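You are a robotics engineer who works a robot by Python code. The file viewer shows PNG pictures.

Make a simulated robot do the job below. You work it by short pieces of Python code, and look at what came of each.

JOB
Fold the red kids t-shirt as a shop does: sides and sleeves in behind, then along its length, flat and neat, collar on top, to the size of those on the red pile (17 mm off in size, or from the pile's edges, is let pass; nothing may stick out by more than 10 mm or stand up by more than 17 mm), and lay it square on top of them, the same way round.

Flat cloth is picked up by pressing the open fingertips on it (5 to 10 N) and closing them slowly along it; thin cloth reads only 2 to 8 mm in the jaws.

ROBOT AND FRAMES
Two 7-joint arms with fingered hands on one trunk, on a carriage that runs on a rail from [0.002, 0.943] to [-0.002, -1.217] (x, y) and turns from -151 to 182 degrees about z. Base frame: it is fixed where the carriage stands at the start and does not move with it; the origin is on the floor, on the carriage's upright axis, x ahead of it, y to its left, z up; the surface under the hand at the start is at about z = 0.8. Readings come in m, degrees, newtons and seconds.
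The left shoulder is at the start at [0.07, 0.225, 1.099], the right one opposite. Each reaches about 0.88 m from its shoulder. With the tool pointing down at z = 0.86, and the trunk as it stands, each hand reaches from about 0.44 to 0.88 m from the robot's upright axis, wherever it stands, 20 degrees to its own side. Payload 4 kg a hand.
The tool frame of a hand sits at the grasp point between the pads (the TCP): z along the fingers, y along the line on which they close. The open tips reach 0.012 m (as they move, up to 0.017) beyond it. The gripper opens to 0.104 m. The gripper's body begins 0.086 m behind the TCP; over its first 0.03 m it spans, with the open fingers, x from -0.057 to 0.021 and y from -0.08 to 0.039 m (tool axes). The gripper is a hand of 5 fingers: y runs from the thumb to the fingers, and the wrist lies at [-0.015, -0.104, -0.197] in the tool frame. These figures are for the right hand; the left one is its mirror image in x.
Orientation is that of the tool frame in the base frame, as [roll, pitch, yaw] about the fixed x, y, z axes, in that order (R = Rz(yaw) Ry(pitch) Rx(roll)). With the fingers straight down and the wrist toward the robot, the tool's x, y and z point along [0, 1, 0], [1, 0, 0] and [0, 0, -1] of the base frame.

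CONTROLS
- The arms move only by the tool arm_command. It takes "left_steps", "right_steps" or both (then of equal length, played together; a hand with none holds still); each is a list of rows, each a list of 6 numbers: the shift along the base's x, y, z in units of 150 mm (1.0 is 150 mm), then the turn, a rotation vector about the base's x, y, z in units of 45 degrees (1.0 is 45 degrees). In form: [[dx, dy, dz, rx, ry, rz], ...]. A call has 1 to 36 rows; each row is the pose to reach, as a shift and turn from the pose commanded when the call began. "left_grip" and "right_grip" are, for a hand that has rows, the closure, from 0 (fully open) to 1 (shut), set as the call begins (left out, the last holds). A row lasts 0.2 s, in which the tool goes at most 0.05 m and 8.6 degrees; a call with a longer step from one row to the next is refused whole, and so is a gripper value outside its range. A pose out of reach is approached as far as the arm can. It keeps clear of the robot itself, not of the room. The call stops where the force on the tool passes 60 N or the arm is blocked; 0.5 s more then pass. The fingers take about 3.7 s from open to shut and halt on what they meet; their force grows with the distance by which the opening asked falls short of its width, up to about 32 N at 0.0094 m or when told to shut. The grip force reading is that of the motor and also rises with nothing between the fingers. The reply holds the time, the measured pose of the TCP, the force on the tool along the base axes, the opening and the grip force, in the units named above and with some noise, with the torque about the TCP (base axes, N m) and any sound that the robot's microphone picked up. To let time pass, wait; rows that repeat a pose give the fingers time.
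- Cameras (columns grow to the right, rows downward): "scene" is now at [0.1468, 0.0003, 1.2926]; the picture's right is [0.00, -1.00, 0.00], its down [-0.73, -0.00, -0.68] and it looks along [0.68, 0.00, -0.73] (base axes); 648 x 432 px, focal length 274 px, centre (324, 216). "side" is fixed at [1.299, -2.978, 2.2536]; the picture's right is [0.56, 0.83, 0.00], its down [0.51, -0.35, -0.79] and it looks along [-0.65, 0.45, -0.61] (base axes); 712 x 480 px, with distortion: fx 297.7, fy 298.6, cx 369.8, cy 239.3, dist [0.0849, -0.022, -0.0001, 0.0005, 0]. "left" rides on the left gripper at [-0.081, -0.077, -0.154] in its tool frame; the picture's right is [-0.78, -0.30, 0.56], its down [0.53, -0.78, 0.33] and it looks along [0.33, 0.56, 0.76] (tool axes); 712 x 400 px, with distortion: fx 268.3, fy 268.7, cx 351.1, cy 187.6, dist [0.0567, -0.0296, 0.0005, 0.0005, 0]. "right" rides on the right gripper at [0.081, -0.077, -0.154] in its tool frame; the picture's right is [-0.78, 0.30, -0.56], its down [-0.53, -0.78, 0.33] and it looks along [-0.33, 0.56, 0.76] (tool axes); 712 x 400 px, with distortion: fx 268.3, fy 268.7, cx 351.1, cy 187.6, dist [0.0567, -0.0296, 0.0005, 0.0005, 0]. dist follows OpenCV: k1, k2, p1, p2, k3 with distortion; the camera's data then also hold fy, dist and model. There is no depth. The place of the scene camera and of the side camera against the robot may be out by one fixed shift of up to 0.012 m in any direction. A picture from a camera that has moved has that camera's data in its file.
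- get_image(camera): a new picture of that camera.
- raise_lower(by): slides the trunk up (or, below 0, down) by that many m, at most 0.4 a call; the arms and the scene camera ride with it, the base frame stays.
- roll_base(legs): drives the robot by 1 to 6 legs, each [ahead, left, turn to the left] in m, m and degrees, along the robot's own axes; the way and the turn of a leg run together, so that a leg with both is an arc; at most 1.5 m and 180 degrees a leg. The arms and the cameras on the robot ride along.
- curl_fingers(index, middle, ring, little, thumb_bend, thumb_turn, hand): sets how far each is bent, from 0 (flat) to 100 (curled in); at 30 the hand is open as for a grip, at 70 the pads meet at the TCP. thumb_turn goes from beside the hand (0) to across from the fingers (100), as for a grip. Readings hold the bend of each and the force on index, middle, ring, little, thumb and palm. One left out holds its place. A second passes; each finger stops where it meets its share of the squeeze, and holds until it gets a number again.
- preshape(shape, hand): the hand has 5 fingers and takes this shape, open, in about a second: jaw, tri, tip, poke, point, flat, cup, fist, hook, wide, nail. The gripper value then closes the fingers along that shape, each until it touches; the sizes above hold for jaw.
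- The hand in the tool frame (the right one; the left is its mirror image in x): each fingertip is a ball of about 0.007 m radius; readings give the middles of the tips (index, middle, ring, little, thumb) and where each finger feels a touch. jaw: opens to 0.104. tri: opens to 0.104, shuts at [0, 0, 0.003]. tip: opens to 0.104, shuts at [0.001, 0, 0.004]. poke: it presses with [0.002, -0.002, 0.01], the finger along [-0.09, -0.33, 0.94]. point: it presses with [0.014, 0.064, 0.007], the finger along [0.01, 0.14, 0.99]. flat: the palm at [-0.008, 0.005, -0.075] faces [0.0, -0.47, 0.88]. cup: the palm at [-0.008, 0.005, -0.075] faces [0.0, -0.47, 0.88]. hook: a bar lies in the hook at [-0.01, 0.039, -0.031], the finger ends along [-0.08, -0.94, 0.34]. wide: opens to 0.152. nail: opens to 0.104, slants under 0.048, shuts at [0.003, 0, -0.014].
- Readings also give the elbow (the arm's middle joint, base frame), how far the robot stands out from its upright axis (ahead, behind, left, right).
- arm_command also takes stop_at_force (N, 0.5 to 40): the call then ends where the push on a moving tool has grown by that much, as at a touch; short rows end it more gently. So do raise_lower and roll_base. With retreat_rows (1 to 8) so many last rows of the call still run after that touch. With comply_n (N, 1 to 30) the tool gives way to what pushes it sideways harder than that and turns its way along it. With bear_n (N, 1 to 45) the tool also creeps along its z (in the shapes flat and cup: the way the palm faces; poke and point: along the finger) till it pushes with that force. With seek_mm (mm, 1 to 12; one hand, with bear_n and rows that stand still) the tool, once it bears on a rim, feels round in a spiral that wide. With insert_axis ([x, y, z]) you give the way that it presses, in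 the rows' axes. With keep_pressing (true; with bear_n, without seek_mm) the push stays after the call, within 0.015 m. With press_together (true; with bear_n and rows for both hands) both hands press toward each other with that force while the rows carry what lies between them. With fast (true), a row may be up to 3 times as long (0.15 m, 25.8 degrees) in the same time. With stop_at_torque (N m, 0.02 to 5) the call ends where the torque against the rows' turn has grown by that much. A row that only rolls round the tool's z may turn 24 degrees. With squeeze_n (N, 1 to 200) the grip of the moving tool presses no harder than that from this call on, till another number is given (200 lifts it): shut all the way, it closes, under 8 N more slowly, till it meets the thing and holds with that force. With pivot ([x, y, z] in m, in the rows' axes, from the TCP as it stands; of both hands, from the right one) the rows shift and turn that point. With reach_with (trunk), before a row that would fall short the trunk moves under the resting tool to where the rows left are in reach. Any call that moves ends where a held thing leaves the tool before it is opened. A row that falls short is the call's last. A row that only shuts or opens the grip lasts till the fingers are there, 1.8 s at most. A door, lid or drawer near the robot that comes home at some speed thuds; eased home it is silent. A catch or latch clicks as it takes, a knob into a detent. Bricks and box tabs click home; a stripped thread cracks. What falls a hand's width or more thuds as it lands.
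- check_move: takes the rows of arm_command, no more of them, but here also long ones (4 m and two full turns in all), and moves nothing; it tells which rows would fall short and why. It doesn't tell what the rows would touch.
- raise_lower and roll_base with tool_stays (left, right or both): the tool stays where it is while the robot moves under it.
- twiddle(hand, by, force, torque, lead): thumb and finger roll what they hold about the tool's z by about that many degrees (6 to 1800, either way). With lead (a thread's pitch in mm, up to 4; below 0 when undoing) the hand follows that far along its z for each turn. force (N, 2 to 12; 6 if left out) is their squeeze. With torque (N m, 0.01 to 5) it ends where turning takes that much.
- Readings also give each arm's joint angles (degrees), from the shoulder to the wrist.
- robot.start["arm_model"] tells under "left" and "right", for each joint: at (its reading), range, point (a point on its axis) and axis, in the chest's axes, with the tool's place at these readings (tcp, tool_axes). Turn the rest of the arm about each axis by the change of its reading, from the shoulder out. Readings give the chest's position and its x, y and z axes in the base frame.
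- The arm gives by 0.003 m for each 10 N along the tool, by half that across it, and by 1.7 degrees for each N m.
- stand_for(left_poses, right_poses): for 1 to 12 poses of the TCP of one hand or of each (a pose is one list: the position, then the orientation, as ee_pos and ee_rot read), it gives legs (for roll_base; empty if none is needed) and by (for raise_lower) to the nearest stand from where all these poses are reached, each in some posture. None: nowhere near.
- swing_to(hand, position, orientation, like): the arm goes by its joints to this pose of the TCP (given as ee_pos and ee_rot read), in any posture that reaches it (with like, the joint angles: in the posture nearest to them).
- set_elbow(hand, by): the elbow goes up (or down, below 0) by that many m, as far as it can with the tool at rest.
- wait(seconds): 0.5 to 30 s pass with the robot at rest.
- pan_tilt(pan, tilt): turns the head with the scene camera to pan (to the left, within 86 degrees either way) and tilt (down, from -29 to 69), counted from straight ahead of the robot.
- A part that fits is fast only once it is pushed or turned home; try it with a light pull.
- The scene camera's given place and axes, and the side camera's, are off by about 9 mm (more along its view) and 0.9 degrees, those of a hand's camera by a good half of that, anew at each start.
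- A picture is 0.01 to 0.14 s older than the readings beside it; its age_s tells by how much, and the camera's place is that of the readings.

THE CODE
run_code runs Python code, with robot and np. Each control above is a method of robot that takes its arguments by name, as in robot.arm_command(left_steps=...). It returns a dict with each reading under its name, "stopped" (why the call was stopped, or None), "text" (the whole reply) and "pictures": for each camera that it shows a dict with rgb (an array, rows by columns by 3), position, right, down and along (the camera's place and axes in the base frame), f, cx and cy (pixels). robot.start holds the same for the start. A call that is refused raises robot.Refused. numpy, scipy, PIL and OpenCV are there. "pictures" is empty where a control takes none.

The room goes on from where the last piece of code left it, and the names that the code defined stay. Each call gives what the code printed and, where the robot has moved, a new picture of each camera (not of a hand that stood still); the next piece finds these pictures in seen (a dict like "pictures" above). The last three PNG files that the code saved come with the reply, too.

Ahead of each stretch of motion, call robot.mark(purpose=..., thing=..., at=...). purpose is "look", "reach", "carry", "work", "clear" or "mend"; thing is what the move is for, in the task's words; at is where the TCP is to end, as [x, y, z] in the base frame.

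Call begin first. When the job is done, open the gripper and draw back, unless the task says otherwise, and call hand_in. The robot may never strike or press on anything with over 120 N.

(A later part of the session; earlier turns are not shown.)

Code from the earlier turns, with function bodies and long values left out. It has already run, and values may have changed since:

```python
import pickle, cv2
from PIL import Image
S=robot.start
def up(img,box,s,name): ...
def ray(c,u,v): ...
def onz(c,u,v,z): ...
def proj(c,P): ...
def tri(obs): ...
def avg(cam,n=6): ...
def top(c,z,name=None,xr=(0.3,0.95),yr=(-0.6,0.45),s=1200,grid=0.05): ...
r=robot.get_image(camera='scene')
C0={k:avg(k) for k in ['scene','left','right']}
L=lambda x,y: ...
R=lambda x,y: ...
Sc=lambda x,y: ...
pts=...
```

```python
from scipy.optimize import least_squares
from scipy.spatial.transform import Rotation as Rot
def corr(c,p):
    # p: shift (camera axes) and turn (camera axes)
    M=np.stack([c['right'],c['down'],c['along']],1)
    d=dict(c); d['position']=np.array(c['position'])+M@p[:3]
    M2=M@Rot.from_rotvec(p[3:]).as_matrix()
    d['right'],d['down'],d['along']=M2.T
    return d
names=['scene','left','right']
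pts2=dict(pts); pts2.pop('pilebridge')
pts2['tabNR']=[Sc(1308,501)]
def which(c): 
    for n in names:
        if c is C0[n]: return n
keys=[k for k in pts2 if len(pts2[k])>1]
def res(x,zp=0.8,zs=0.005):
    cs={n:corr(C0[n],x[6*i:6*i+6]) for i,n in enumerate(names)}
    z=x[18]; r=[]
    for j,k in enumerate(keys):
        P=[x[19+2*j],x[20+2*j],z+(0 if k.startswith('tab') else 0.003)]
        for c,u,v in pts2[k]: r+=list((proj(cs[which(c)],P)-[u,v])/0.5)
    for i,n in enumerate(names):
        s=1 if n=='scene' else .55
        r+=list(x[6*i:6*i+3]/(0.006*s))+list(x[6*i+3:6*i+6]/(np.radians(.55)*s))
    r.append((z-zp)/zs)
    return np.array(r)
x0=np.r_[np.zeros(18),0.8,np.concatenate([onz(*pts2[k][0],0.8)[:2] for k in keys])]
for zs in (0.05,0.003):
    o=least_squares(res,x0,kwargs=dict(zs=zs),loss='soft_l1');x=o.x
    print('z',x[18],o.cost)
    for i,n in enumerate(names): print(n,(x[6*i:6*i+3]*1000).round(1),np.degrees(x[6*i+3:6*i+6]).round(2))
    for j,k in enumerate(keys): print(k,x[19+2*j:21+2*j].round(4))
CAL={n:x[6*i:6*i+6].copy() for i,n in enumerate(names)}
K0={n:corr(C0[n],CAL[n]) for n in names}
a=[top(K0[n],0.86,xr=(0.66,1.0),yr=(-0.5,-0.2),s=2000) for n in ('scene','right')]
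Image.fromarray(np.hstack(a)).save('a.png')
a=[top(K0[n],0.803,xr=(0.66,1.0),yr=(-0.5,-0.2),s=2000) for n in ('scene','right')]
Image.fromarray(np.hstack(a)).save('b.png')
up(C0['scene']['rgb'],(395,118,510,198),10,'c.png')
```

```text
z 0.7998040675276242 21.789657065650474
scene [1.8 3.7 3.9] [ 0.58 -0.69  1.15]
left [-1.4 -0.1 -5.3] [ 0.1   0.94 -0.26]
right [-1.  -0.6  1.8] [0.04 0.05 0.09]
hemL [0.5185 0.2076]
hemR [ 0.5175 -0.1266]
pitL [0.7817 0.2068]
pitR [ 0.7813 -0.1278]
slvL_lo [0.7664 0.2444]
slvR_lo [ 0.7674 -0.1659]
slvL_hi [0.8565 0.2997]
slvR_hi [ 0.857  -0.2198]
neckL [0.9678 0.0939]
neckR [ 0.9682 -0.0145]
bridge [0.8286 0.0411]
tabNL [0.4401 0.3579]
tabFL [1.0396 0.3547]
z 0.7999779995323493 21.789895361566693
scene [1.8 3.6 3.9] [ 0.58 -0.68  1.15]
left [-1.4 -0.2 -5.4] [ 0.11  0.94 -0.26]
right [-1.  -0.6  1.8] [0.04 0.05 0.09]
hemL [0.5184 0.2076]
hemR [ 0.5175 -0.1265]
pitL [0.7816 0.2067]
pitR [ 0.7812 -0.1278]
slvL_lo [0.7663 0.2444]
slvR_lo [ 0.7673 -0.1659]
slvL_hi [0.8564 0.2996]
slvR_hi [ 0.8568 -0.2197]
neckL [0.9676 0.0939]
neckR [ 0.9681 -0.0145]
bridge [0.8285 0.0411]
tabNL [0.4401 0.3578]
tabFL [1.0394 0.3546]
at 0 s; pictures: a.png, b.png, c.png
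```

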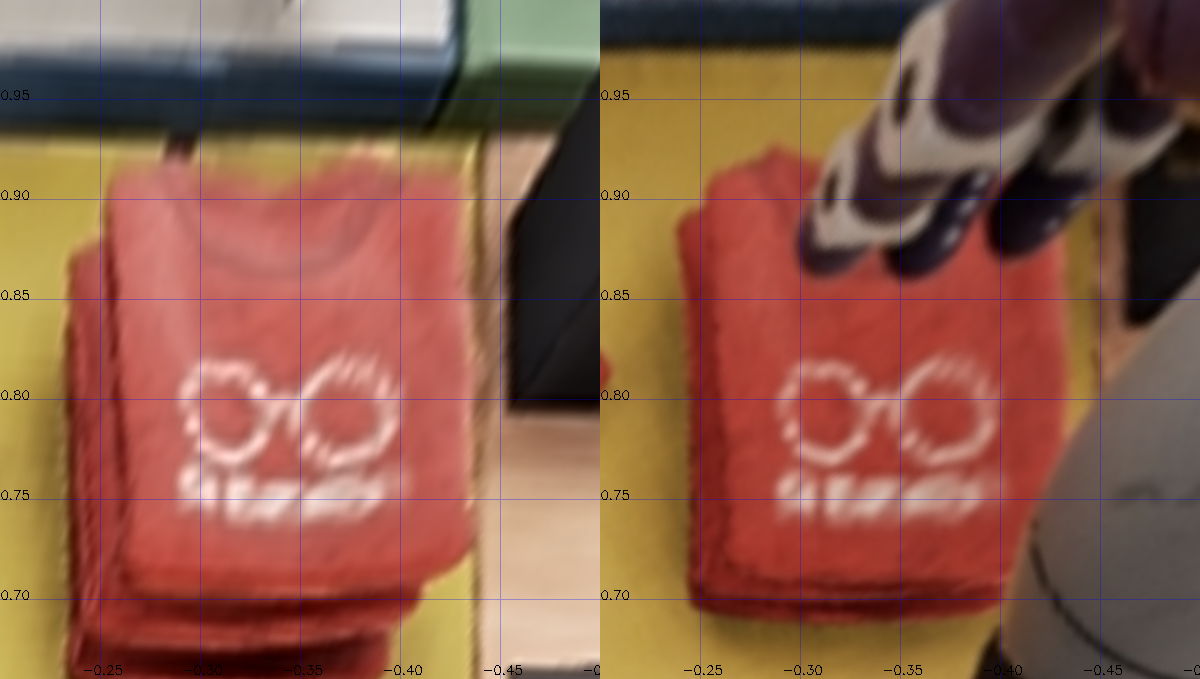

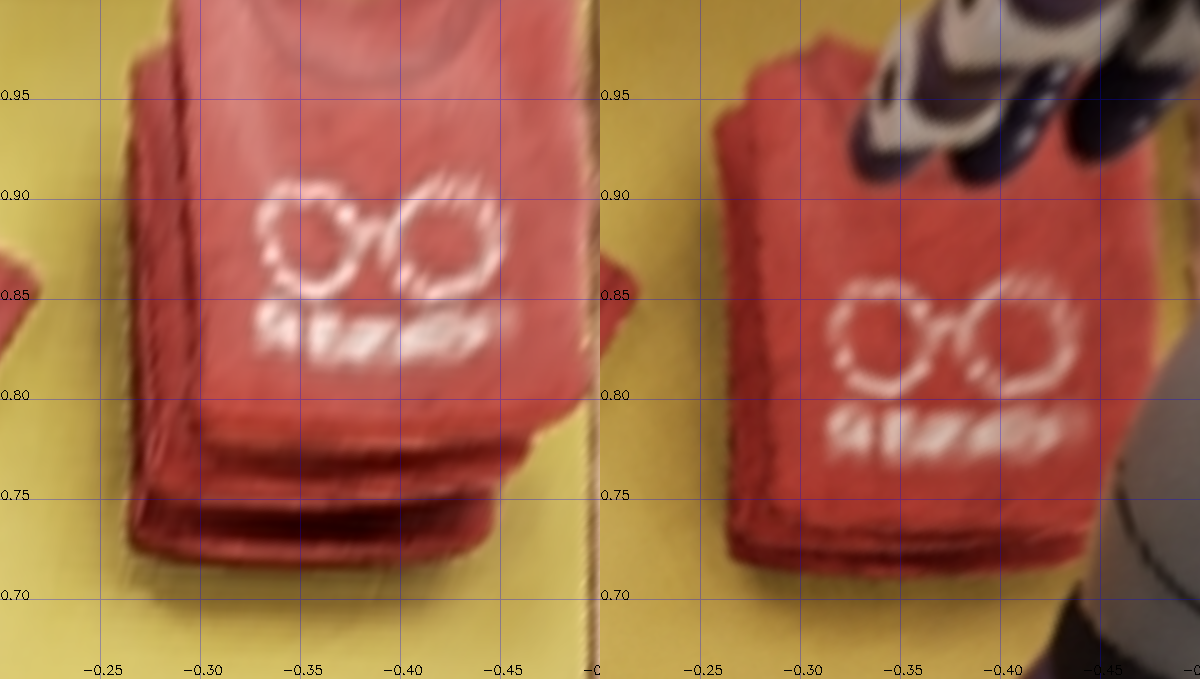

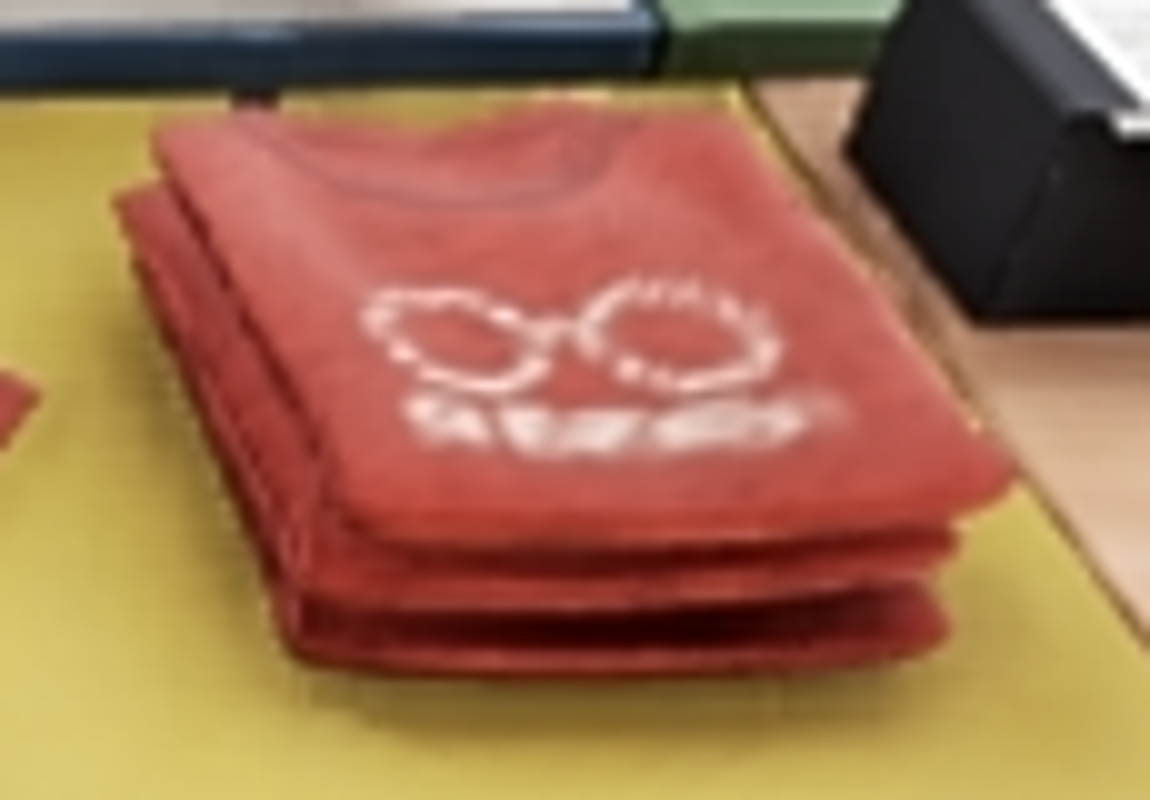

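```python
from scipy.interpolate import PchipInterpolator, CubicSpline
from scipy.spatial.transform import RotationSpline, Slerp
AM=S['arm_model']
def fk(h,q,full=False):
    m=AM[h];Rm=np.eye(3);t=np.zeros(3);P=[]
    for i in range(7):
        p=np.array(m['point'][i]);a=np.array(m['axis'][i]);a=a/np.linalg.norm(a)
        P.append(Rm@p+t)
        Ri=Rot.from_rotvec(a*np.radians(q[i]-m['at'][i])).as_matrix()
        t=Rm@(p-Ri@p)+t;Rm=Rm@Ri
    pos=Rm@np.array(m['tcp'])+t;Rt=Rm@np.array(m['tool_axes']).T
    return (pos,Rt,np.array(P)) if full else (pos,Rt)
def ik(h,pos,Rt,base=(0,0,1.0993),q0=None):
    by,hd,cz=base;Rb=Rot.from_euler('z',hd,degrees=True).as_matrix();o=np.array([0,by,cz])
    p=Rb.T@(np.array(pos)-o);Rr=Rb.T@Rt.as_matrix()
    m=AM[h];lo,hi=np.array(m['range']).T;q0=np.array(m['at'] if q0 is None else q0,float)
    q0=np.clip(q0,lo+3.1,hi-3.1)
    def f(q):
        a,b=fk(h,q);return np.r_[(a-p)*1000,Rot.from_matrix(b@Rr.T).as_rotvec()*300,(q-q0)*0.003]
    s=least_squares(f,q0,bounds=(lo+3,hi-3))
    P=fk(h,s.x,True)[2]@Rb.T+o
    return s.x,np.linalg.norm(s.fun[:6]),P
RD=Rot.from_euler('xyz',[180,0,90],degrees=True)
def ori(tilt=0,yaw=0,side=0):
    # tilt: fingers swing toward tool +y (ahead); side: swing about closing axis (toward +y base at yaw 0); yaw about z
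    return Rot.from_euler('z',yaw,degrees=True)*Rot.from_euler('x',side,degrees=True)*Rot.from_euler('y',-tilt,degrees=True)*RD
print(ori(30).as_matrix().round(2),ori(0,0,30).as_matrix().round(2))
for nm,p,o,b in [('hem0',(0.54,-0.096,0.82),ori(),(0,0,1.1)),
  ('top',(0.45,-0.096,1.27),ori(20),(0,0,1.1)),('top',(0.45,-0.096,1.27),ori(35),(0,0,1.1)),('top',(0.45,-0.096,1.27),ori(50),(0,0,1.1)),
  ('end',(0.87,-0.096,0.83),ori(20),(0,0,1.1)),('end',(0.87,-0.096,0.83),ori(30),(0,0,1.1)),('end',(0.87,-0.096,0.83),ori(40),(0,0,1.1)),('end',(0.87,-0.096,0.83),ori(20),(0,0,1.0)),('end',(0.87,-0.096,0.83),ori(30,10),(0,0,1.0)),
  ('pile',(0.93,-0.06,1.08),ori(50,10),(0,0,1.1)),('pile',(0.93,-0.06,1.08),ori(65,10),(0,0,1.1)),('pile',(0.92,-0.06,1.08),ori(60,10),(0,0,1.1)),
  ('near',(0.44,-0.07,0.83),ori(30,30),(0,0,1.1)),('near',(0.44,-0.07,0.83),ori(0,30),(0,0,1.1))]:
    q,e,P=ik('right',p,o,b);print(nm,p,q.round(0),round(e,1),P[3].round(2),P[5].round(2))
```

```text
[[ 0.    0.87  0.5 ]
 [ 1.   -0.    0.  ]
 [ 0.    0.5  -0.87]] [[ 0.    1.    0.  ]
 [ 0.87 -0.    0.5 ]
 [ 0.5   0.   -0.87]]
hem0 (0.54, -0.096, 0.82) [  69.   37.  -80.  114. -142.   84. -104.] 0.0 [ 0.33 -0.41  1.  ] [ 0.44 -0.11  1.02]
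top (0.45, -0.096, 1.27) [ 121.   32.  -60.  112. -105.  112. -108.] 0.0 [ 0.32 -0.39  1.26] [ 0.28 -0.11  1.42]
top (0.45, -0.096, 1.27) [ 117.   33.  -58.  124. -120.  112. -106.] 0.0 [ 0.33 -0.4   1.24] [ 0.25 -0.11  1.37]
top (0.45, -0.096, 1.27) [ 113.   34.  -59.  134. -137.  112. -104.] 0.0 [ 0.33 -0.4   1.22] [ 0.23 -0.11  1.32]
end (0.87, -0.096, 0.83) [  78.    0.  -82.   22. -138.   31. -137.] 0.0 [ 0.4  -0.21  1.03] [ 0.7  -0.11  0.98]
end (0.87, -0.096, 0.83) [  77.    7.  -92.   36. -161.   30. -105.] 0.0 [ 0.4  -0.25  1.02] [ 0.68 -0.11  0.95]
end (0.87, -0.096, 0.83) [  88.   -0. -144.   38. -161.   29.  -52.] 12.8 [ 0.41 -0.21  1.07] [ 0.67 -0.1   0.92]
end (0.87, -0.096, 0.83) [  85.    5.  -79.   32. -135.   43. -139.] 0.0 [ 0.41 -0.24  0.97] [ 0.7  -0.11  0.98]
end (0.87, -0.096, 0.83) [  80.   14.  -75.   46. -143.   32. -139.] 0.0 [ 0.4  -0.29  0.94] [ 0.69 -0.14  0.95]
pile (0.93, -0.06, 1.08) [  90.   -1.  -74.   18. -154.   12. -132.] 0.0 [ 0.41 -0.2   1.1 ] [ 0.72 -0.11  1.13]
pile (0.93, -0.06, 1.08) [  85.   -7.  -30.    5. -161.  -12. -169.] 14.6 [ 0.41 -0.17  1.09] [ 0.72 -0.12  1.07]
pile (0.92, -0.06, 1.08) [  87.   -8.  -30.    5. -161.   -5. -169.] 19.7 [ 0.41 -0.17  1.1 ] [ 0.72 -0.12  1.09]
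near (0.44, -0.07, 0.83) [  -1.   27.  -22.  139. -161.   57. -169.] 16.4 [ 0.08 -0.37  0.79] [ 0.29 -0.19  0.95]
near (0.44, -0.07, 0.83) [  67.   45.  -80.  131. -137.   74. -123.] 0.0 [ 0.31 -0.45  1.  ] [ 0.36 -0.14  1.03]
at 0 s; pictures: none, as the robot has not moved
```

```python
def rot_of(e): return Rot.from_euler('xyz',e,degrees=True)
last=S
CMD={h:(np.array(S[h+'_ee_pos']),rot_of(S[h+'_ee_rot'])) for h in ('left','right')}
def sync(r,hs=('left','right')):
    for h in hs: CMD[h]=(np.array(r[h+'_ee_pos']),rot_of(r[h+'_ee_rot']))
def show(r):
    print('t',r['t'],'stopped',r['stopped'],'base',r['robot x, y, heading'],'chest z',r['chest position'][2])
    for h in ('left','right'):
        print(h,r[h+'_ee_pos'],r[h+'_ee_rot'],'F',r[h+'_wrist_force'],'w',r[h+'_width'],'gf',r[h+'_grasp_force'],'ff',r[h+'_finger forces'],'q',np.round(r[h+'_joint angles']).astype(int).tolist())
    for l in r['text'].split('\n'):
        if not any(l.startswith(p) for p in ('t:','left_','right_','trunk travel','robot x','stands out','chest','head pan')): print('  >',l)
def tips(r,h):
    return rot_of(r[h+'_ee_rot']).apply(np.array(r[h+'_fingertips']))+np.array(r[h+'_ee_pos'])
def spline(start,wps,ts=None):
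    P=np.array([start[0]]+[w[0] for w in wps],float);Rs=[start[1]]+[w[1] for w in wps]
    if ts is None:
        d=[max(np.linalg.norm(P[i+1]-P[i]),(Rs[i+1]*Rs[i].inv()).magnitude()*0.33,1e-4) for i in range(len(wps))]
        ts=np.r_[0,np.cumsum(d)]/sum(d)
    fp=PchipInterpolator(ts,P);rv=np.array([(r*start[1].inv()).as_rotvec() for r in Rs]);fr=PchipInterpolator(ts,rv)
    return lambda s:(fp(s),Rot.from_rotvec(fr(s))*start[1])
def ease(n,a=0.25):
    t=(np.arange(n)+.5)/n;v=np.minimum(1,np.minimum(t,1-t)/a+0.12) if a>0 else np.ones(n);return np.cumsum(v)/v.sum()
def rows_of(h,poses):
    p0,R0=CMD[h]
    return [list(map(float,np.r_[(np.array(p)-p0)/0.15,np.degrees((R*R0.inv()).as_rotvec())/45])) for p,R in poses]
def maxstep(h,poses):
    Q=[CMD[h]]+list(poses)
    return max(np.linalg.norm(np.array(Q[i+1][0])-Q[i][0]) for i in range(len(poses))),max(np.degrees((Q[i+1][1]*Q[i][1].inv()).magnitude()) for i in range(len(poses)))
def plan(left=None,right=None,v=0.045,w=8,ts=None,n=None,a=0.25):
    W={h:x for h,x in (('left',left),('right',right)) if x is not None}
    F={h:spline(CMD[h],x,ts) for h,x in W.items()}
    for m in ([n] if n else range(1,80)):
        PS={h:[F[h](s) for s in ease(m,a)] for h in W}
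        st=[maxstep(h,PS[h]) for h in W]
        if all(s[0]<=v and s[1]<=w for s in st): break
    return PS
def check(PS):
    r=robot.check_move(**{h+'_steps':rows_of(h,p) for h,p in PS.items()});print(len(list(PS.values())[0]),'rows:',r['text'])
def run(PS,grip=None,quiet=False,**kw):
    global last
    a={h+'_steps':rows_of(h,p) for h,p in PS.items()}
    if grip is not None:
        for h in PS:
            g=grip.get(h) if isinstance(grip,dict) else grip
            if g is not None: a[h+'_grip']=g
    r=robot.arm_command(**a,**kw);last=r
    for h,p in PS.items():
        CMD[h]=(np.array(p[-1][0],float),p[-1][1])
        if r['stopped'] or 'bear_n' in kw or np.linalg.norm(CMD[h][0]-r[h+'_ee_pos'])>0.006:
            sync(r,[h])
    if not quiet: show(r)
    return r
def hold(n,hs=('left','right')): return {h:[CMD[h]]*n for h in hs}
PS=plan(left=[((0.545,0.19,0.90),ori()),((0.543,0.177,0.832),ori())],right=[((0.548,-0.10,0.90),ori()),((0.543,-0.096,0.832),ori())])
check(PS)
robot.mark(purpose='reach',thing='hem corners of the red kids t-shirt',at=[0.543,-0.096,0.82])
r=run(PS,grip=0.57)
for h in ('left','right'): print(h,r[h+'_fingertips'],tips(r,h).round(4))
```

```text
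10 rows: every row is in reach
left fingertips at the last pose, as now bent (base frame): [[0.601, 0.171, 0.829], [0.602, 0.188, 0.828], [0.603, 0.205, 0.832], [0.6, 0.22, 0.851], [0.484, 0.177, 0.83]]
right fingertips at the last pose, as now bent (base frame): [[0.601, -0.09, 0.829], [0.602, -0.107, 0.828], [0.602, -0.124, 0.832], [0.6, -0.139, 0.851], [0.484, -0.096, 0.83]]
t 2.5 stopped None base [-0.0014, 0.0028, -0.0] chest z 1.099
left [0.5428, 0.1765, 0.8316] [180.0, -0.1, 90.1] F [-0.1, 0.0, -0.1] w 0.0444 gf 0.2 ff [0.0, 0.1, 0.0, 0.0, 0.0, 0.0] q [66, 50, -74, 118, 41, -79, 67]
right [0.543, -0.0958, 0.8319] [180.0, 0.0, 90.0] F [0.0, 0.2, 0.0] w 0.0447 gf 0.0 ff [0.1, 0.0, 0.0, 0.1, 0.1, 0.1] q [72, 37, -82, 114, -140, 84, -103]
  > left joints allow a turn about the tool's z of: [220.0, -110.0]
  > right joints allow a turn about the tool's z of: [290.0, -50.0]
left [[-0.006, 0.0295, 0.0039], [0.0117, 0.0299, 0.0036], [0.0265, 0.03, -0.0001], [0.0423, 0.0324, -0.0117], [-0.0002, -0.0295, 0.0027]] [[0.5723 0.1706 0.8277]
 [0.5727 0.1883 0.828 ]
 [0.5728 0.2031 0.8317]
 [0.5751 0.2188 0.8434]
 [0.5133 0.1763 0.8289]]
right [[0.0056, 0.0281, 0.0037], [-0.0111, 0.0286, 0.0041], [-0.0269, 0.0304, -0.0002], [-0.0429, 0.032, -0.0118], [0.0001, -0.0302, 0.0029]] [[ 0.5711 -0.0902  0.8282]
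 [ 0.5716 -0.1069  0.8278]
 [ 0.5734 -0.1227  0.8321]
 [ 0.575  -0.1387  0.8437]
 [ 0.5128 -0.0957  0.829 ]]
at 3 s; pictures: scene, right, left, side
```

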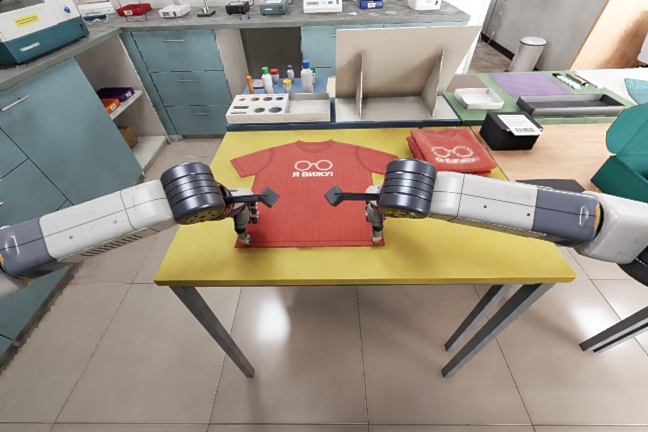

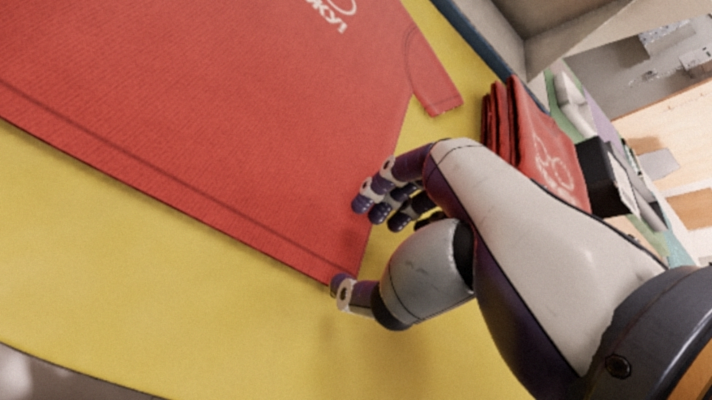

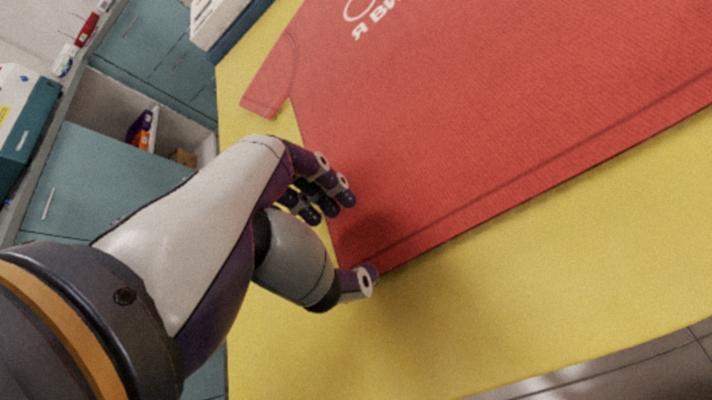

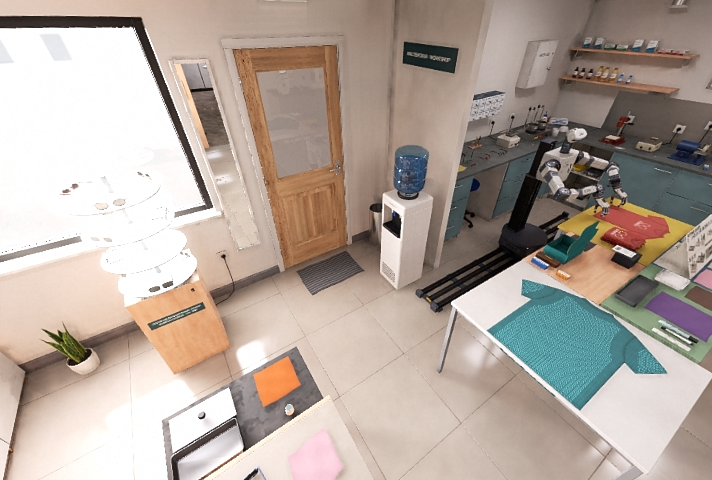

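```python
C1={k:avg(k) for k in names}
K1={n:corr(C1[n],CAL[n]) for n in names}
up(C1['right']['rgb'],(390,10,630,230),5,'a.png')
def mark_on(im,P,xr,yr,s,col=(0,255,0)):
    for p in np.atleast_2d(P): cv2.circle(im,(int((yr[1]-p[1])*s),int((xr[1]-p[0])*s)),int(0.007*s),col,1)
xr=(0.42,1.0);yr=(-0.3,0.38);s=1000
a=[top(K1[n],0.803,xr=xr,yr=yr,s=s) for n in ('left','right')]
for im in a:
    for h in ('left','right'): mark_on(im,tips(last,h),xr,yr,s)
Image.fromarray(np.hstack(a)).save('b.png')
up(C1['right']['rgb'],(150,140,450,340),4,'c.png')
```

```text
at 3 s; pictures: a.png, b.png, c.png
```

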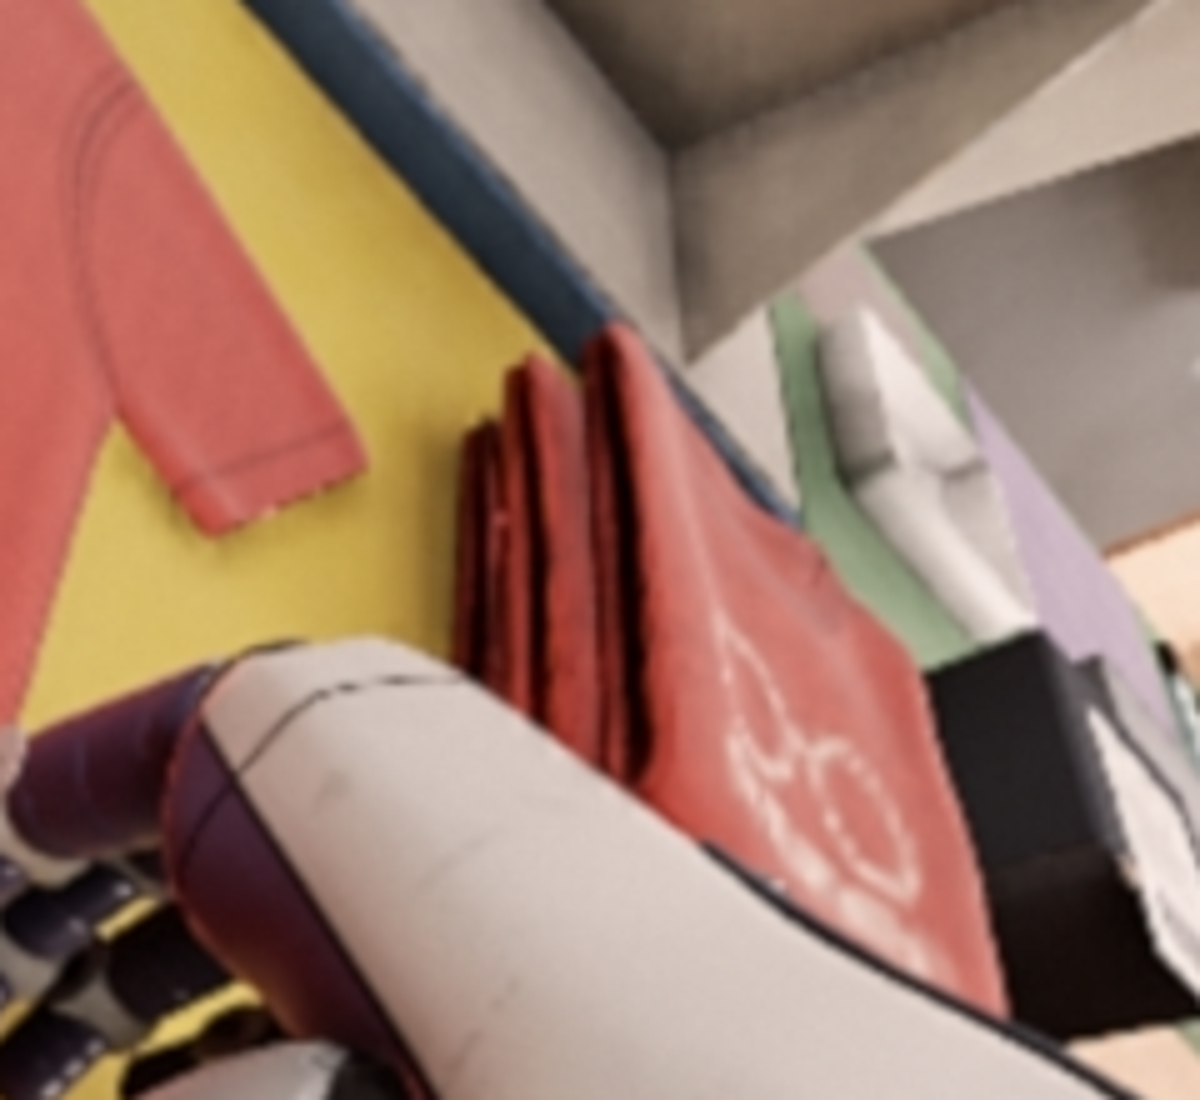

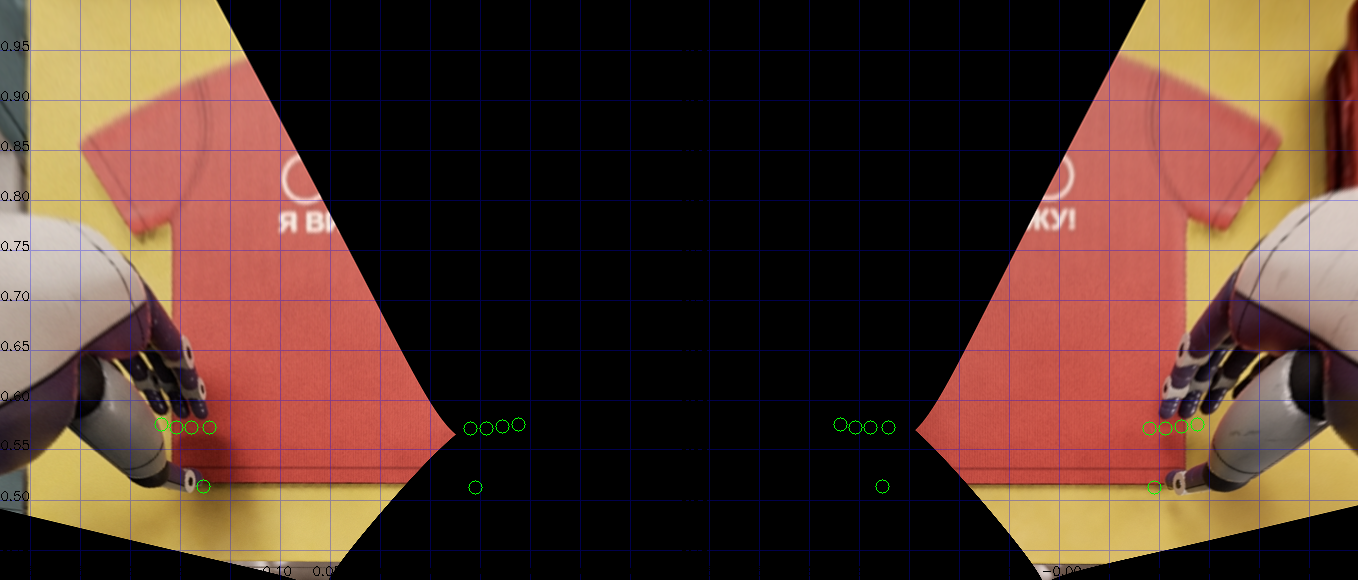

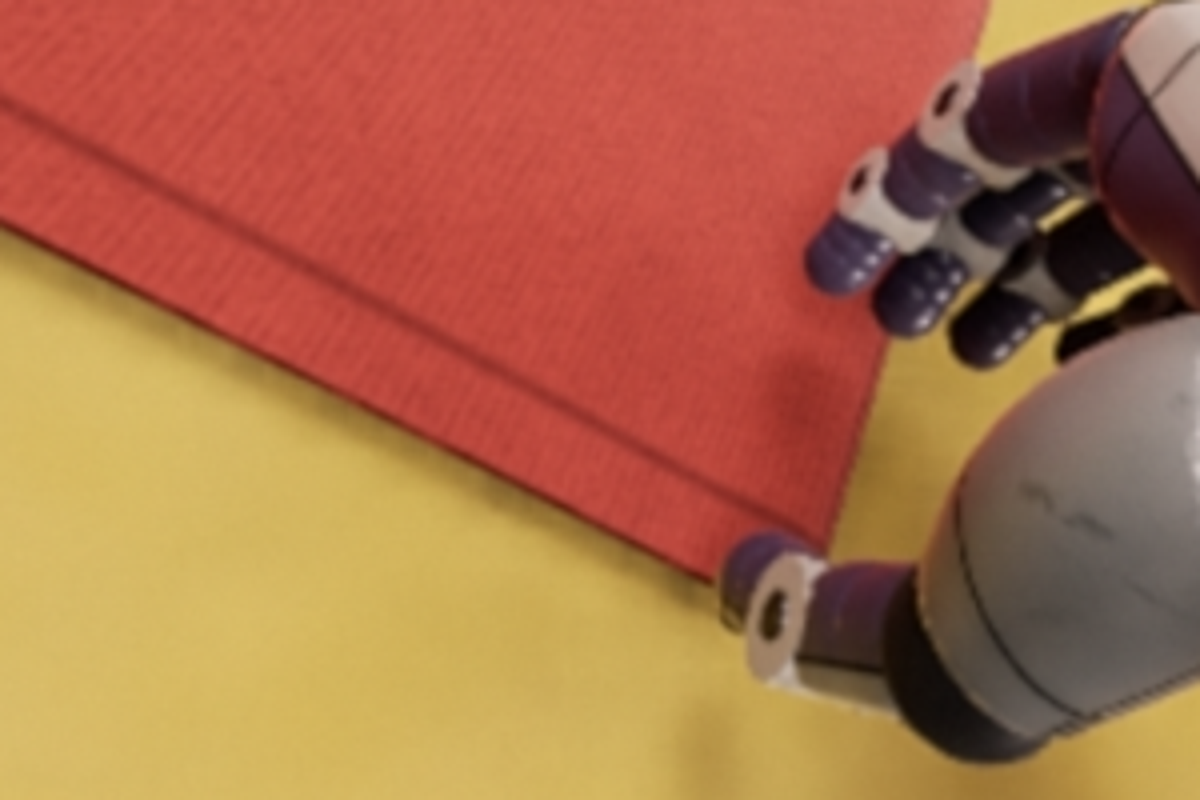

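```python
PS=plan(left=[((0.540,0.177,0.818),ori())],right=[((0.540,-0.096,0.818),ori())],n=2)
r=run(PS,quiet=True)
r=run(hold(5),bear_n=7)
for h in ('left','right'): print(h,tips(r,h).round(4))
r=run(hold(10),grip=1.0,bear_n=7)
for h in ('left','right'): print(h,tips(r,h).round(4))
```

```text
t 5.0 stopped None base [-0.0014, 0.0028, -0.0] chest z 1.0991
left [0.5405, 0.1766, 0.8128] [179.2, 0.0, 90.1] F [-0.6, 0.8, 7.4] w 0.0441 gf 0.1 ff [0.0, 0.0, 0.0, 0.0, 0.0, 0.1] q [64, 50, -75, 117, 38, -77, 68]
right [0.5396, -0.0954, 0.813] [179.4, -0.1, 90.0] F [-0.8, -0.4, 7.1] w 0.0444 gf 0.0 ff [0.1, 0.0, 0.0, 0.0, 0.0, 0.1] q [70, 37, -84, 114, -143, 82, -102]
  > left joints allow a turn about the tool's z of: [220.0, -110.0]
  > right joints allow a turn about the tool's z of: [290.0, -50.0]
left [[0.569  0.1706 0.8093]
 [0.5693 0.1879 0.8099]
 [0.5704 0.2032 0.8133]
 [0.5727 0.219  0.825 ]
 [0.511  0.1763 0.8097]]
right [[ 0.5677 -0.0898  0.8096]
 [ 0.5682 -0.1065  0.8092]
 [ 0.57   -0.1223  0.8135]
 [ 0.5715 -0.1383  0.8251]
 [ 0.5094 -0.0953  0.8098]]
t 9.6 stopped None base [-0.0014, 0.0028, -0.0] chest z 1.099
left [0.5398, 0.1762, 0.8137] [179.7, 0.1, 90.0] F [-1.4, -0.6, 8.5] w 0.0 gf 31.8 ff [0.0, 0.1, 0.1, 0.0, 0.0, 0.1] q [64, 50, -75, 117, 39, -77, 68]
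right [0.5396, -0.0955, 0.8132] [179.7, -0.1, 90.0] F [0.5, 1.2, 5.6] w 0.0 gf 32.3 ff [0.0, 0.0, 0.0, 0.1, 0.1, 0.1] q [71, 38, -84, 114, -142, 82, -102]
  > left joints allow a turn about the tool's z of: [220.0, -110.0]
  > right joints allow a turn about the tool's z of: [290.0, -50.0]
left [[0.5447 0.169  0.809 ]
 [0.5416 0.1875 0.8092]
 [0.5397 0.2024 0.8134]
 [0.541  0.2191 0.8255]
 [0.5312 0.176  0.8093]]
right [[ 0.5429 -0.0889  0.809 ]
 [ 0.5424 -0.1064  0.809 ]
 [ 0.5396 -0.1225  0.8133]
 [ 0.5414 -0.1375  0.8248]
 [ 0.5327 -0.096   0.8093]]
at 10 s; pictures: scene, right, left, side
```

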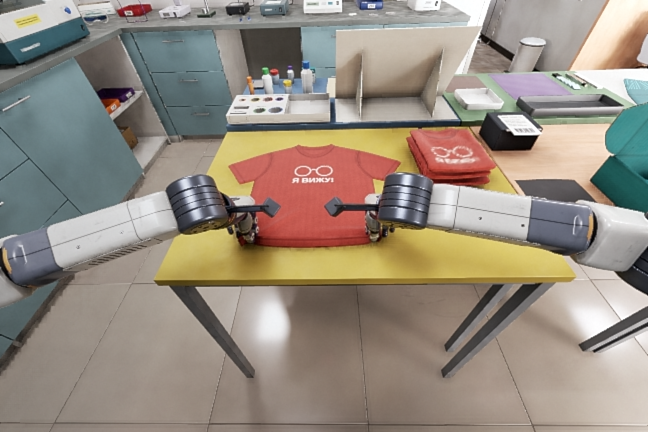

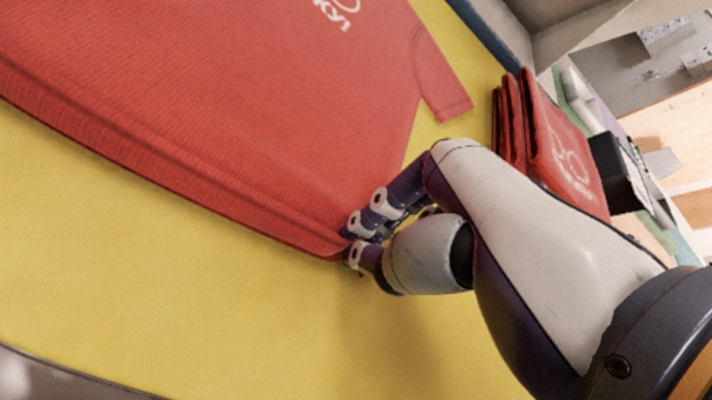

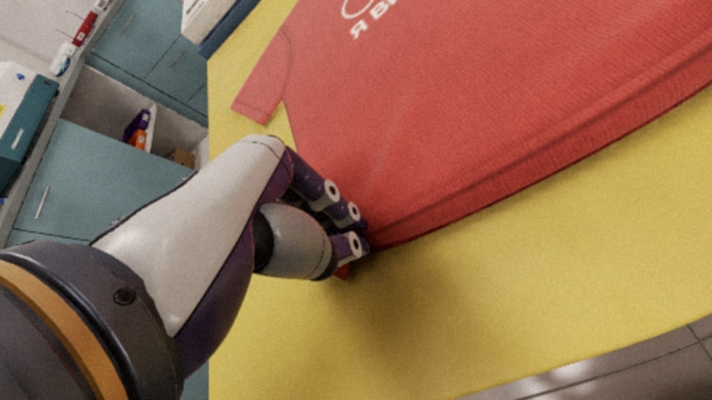

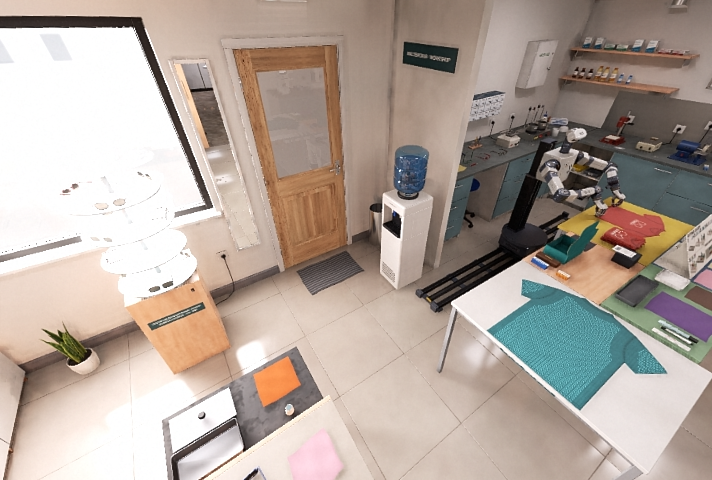

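```python
up(seen['right']['rgb'],(250,160,450,320),5,'a.png')
robot.mark(purpose='work',thing='turn the red kids t-shirt face down',at=[0.87,-0.096,0.83])
PS=plan(left=[((0.538,0.177,0.93),ori(5))],right=[((0.538,-0.096,0.93),ori(5))],v=0.03)
r=run(PS)
def snap(n=4):
    return {k:corr(avg(k,n),CAL[k]) for k in names}
K=snap()
up(K['right']['rgb'],(150,100,450,400),4,'b.png')
up(K['left']['rgb'],(260,100,560,400),4,'c.png')
```

```text
t 11.0 stopped None base [-0.0014, 0.0028, -0.0] chest z 1.0998
left [0.5386, 0.1776, 0.9258] [175.3, -0.1, 90.0] F [0.2, -0.8, -0.4] w 0.0 gf 32.4 ff [0.0, 0.0, 0.1, 0.1, 0.0, 0.1] q [74, 51, -68, 123, 48, -87, 66]
right [0.538, -0.0962, 0.9258] [175.3, 0.1, 90.0] F [0.2, 0.2, -0.2] w 0.0 gf 32.2 ff [0.1, 0.0, 0.0, 0.0, 0.0, 0.1] q [81, 38, -77, 120, -134, 91, -104]
  > left joints allow a turn about the tool's z of: [230.0, -110.0]
  > right joints allow a turn about the tool's z of: [300.0, -50.0]
at 11 s; pictures: scene, right, left, side, a.png, b.png, c.png
```

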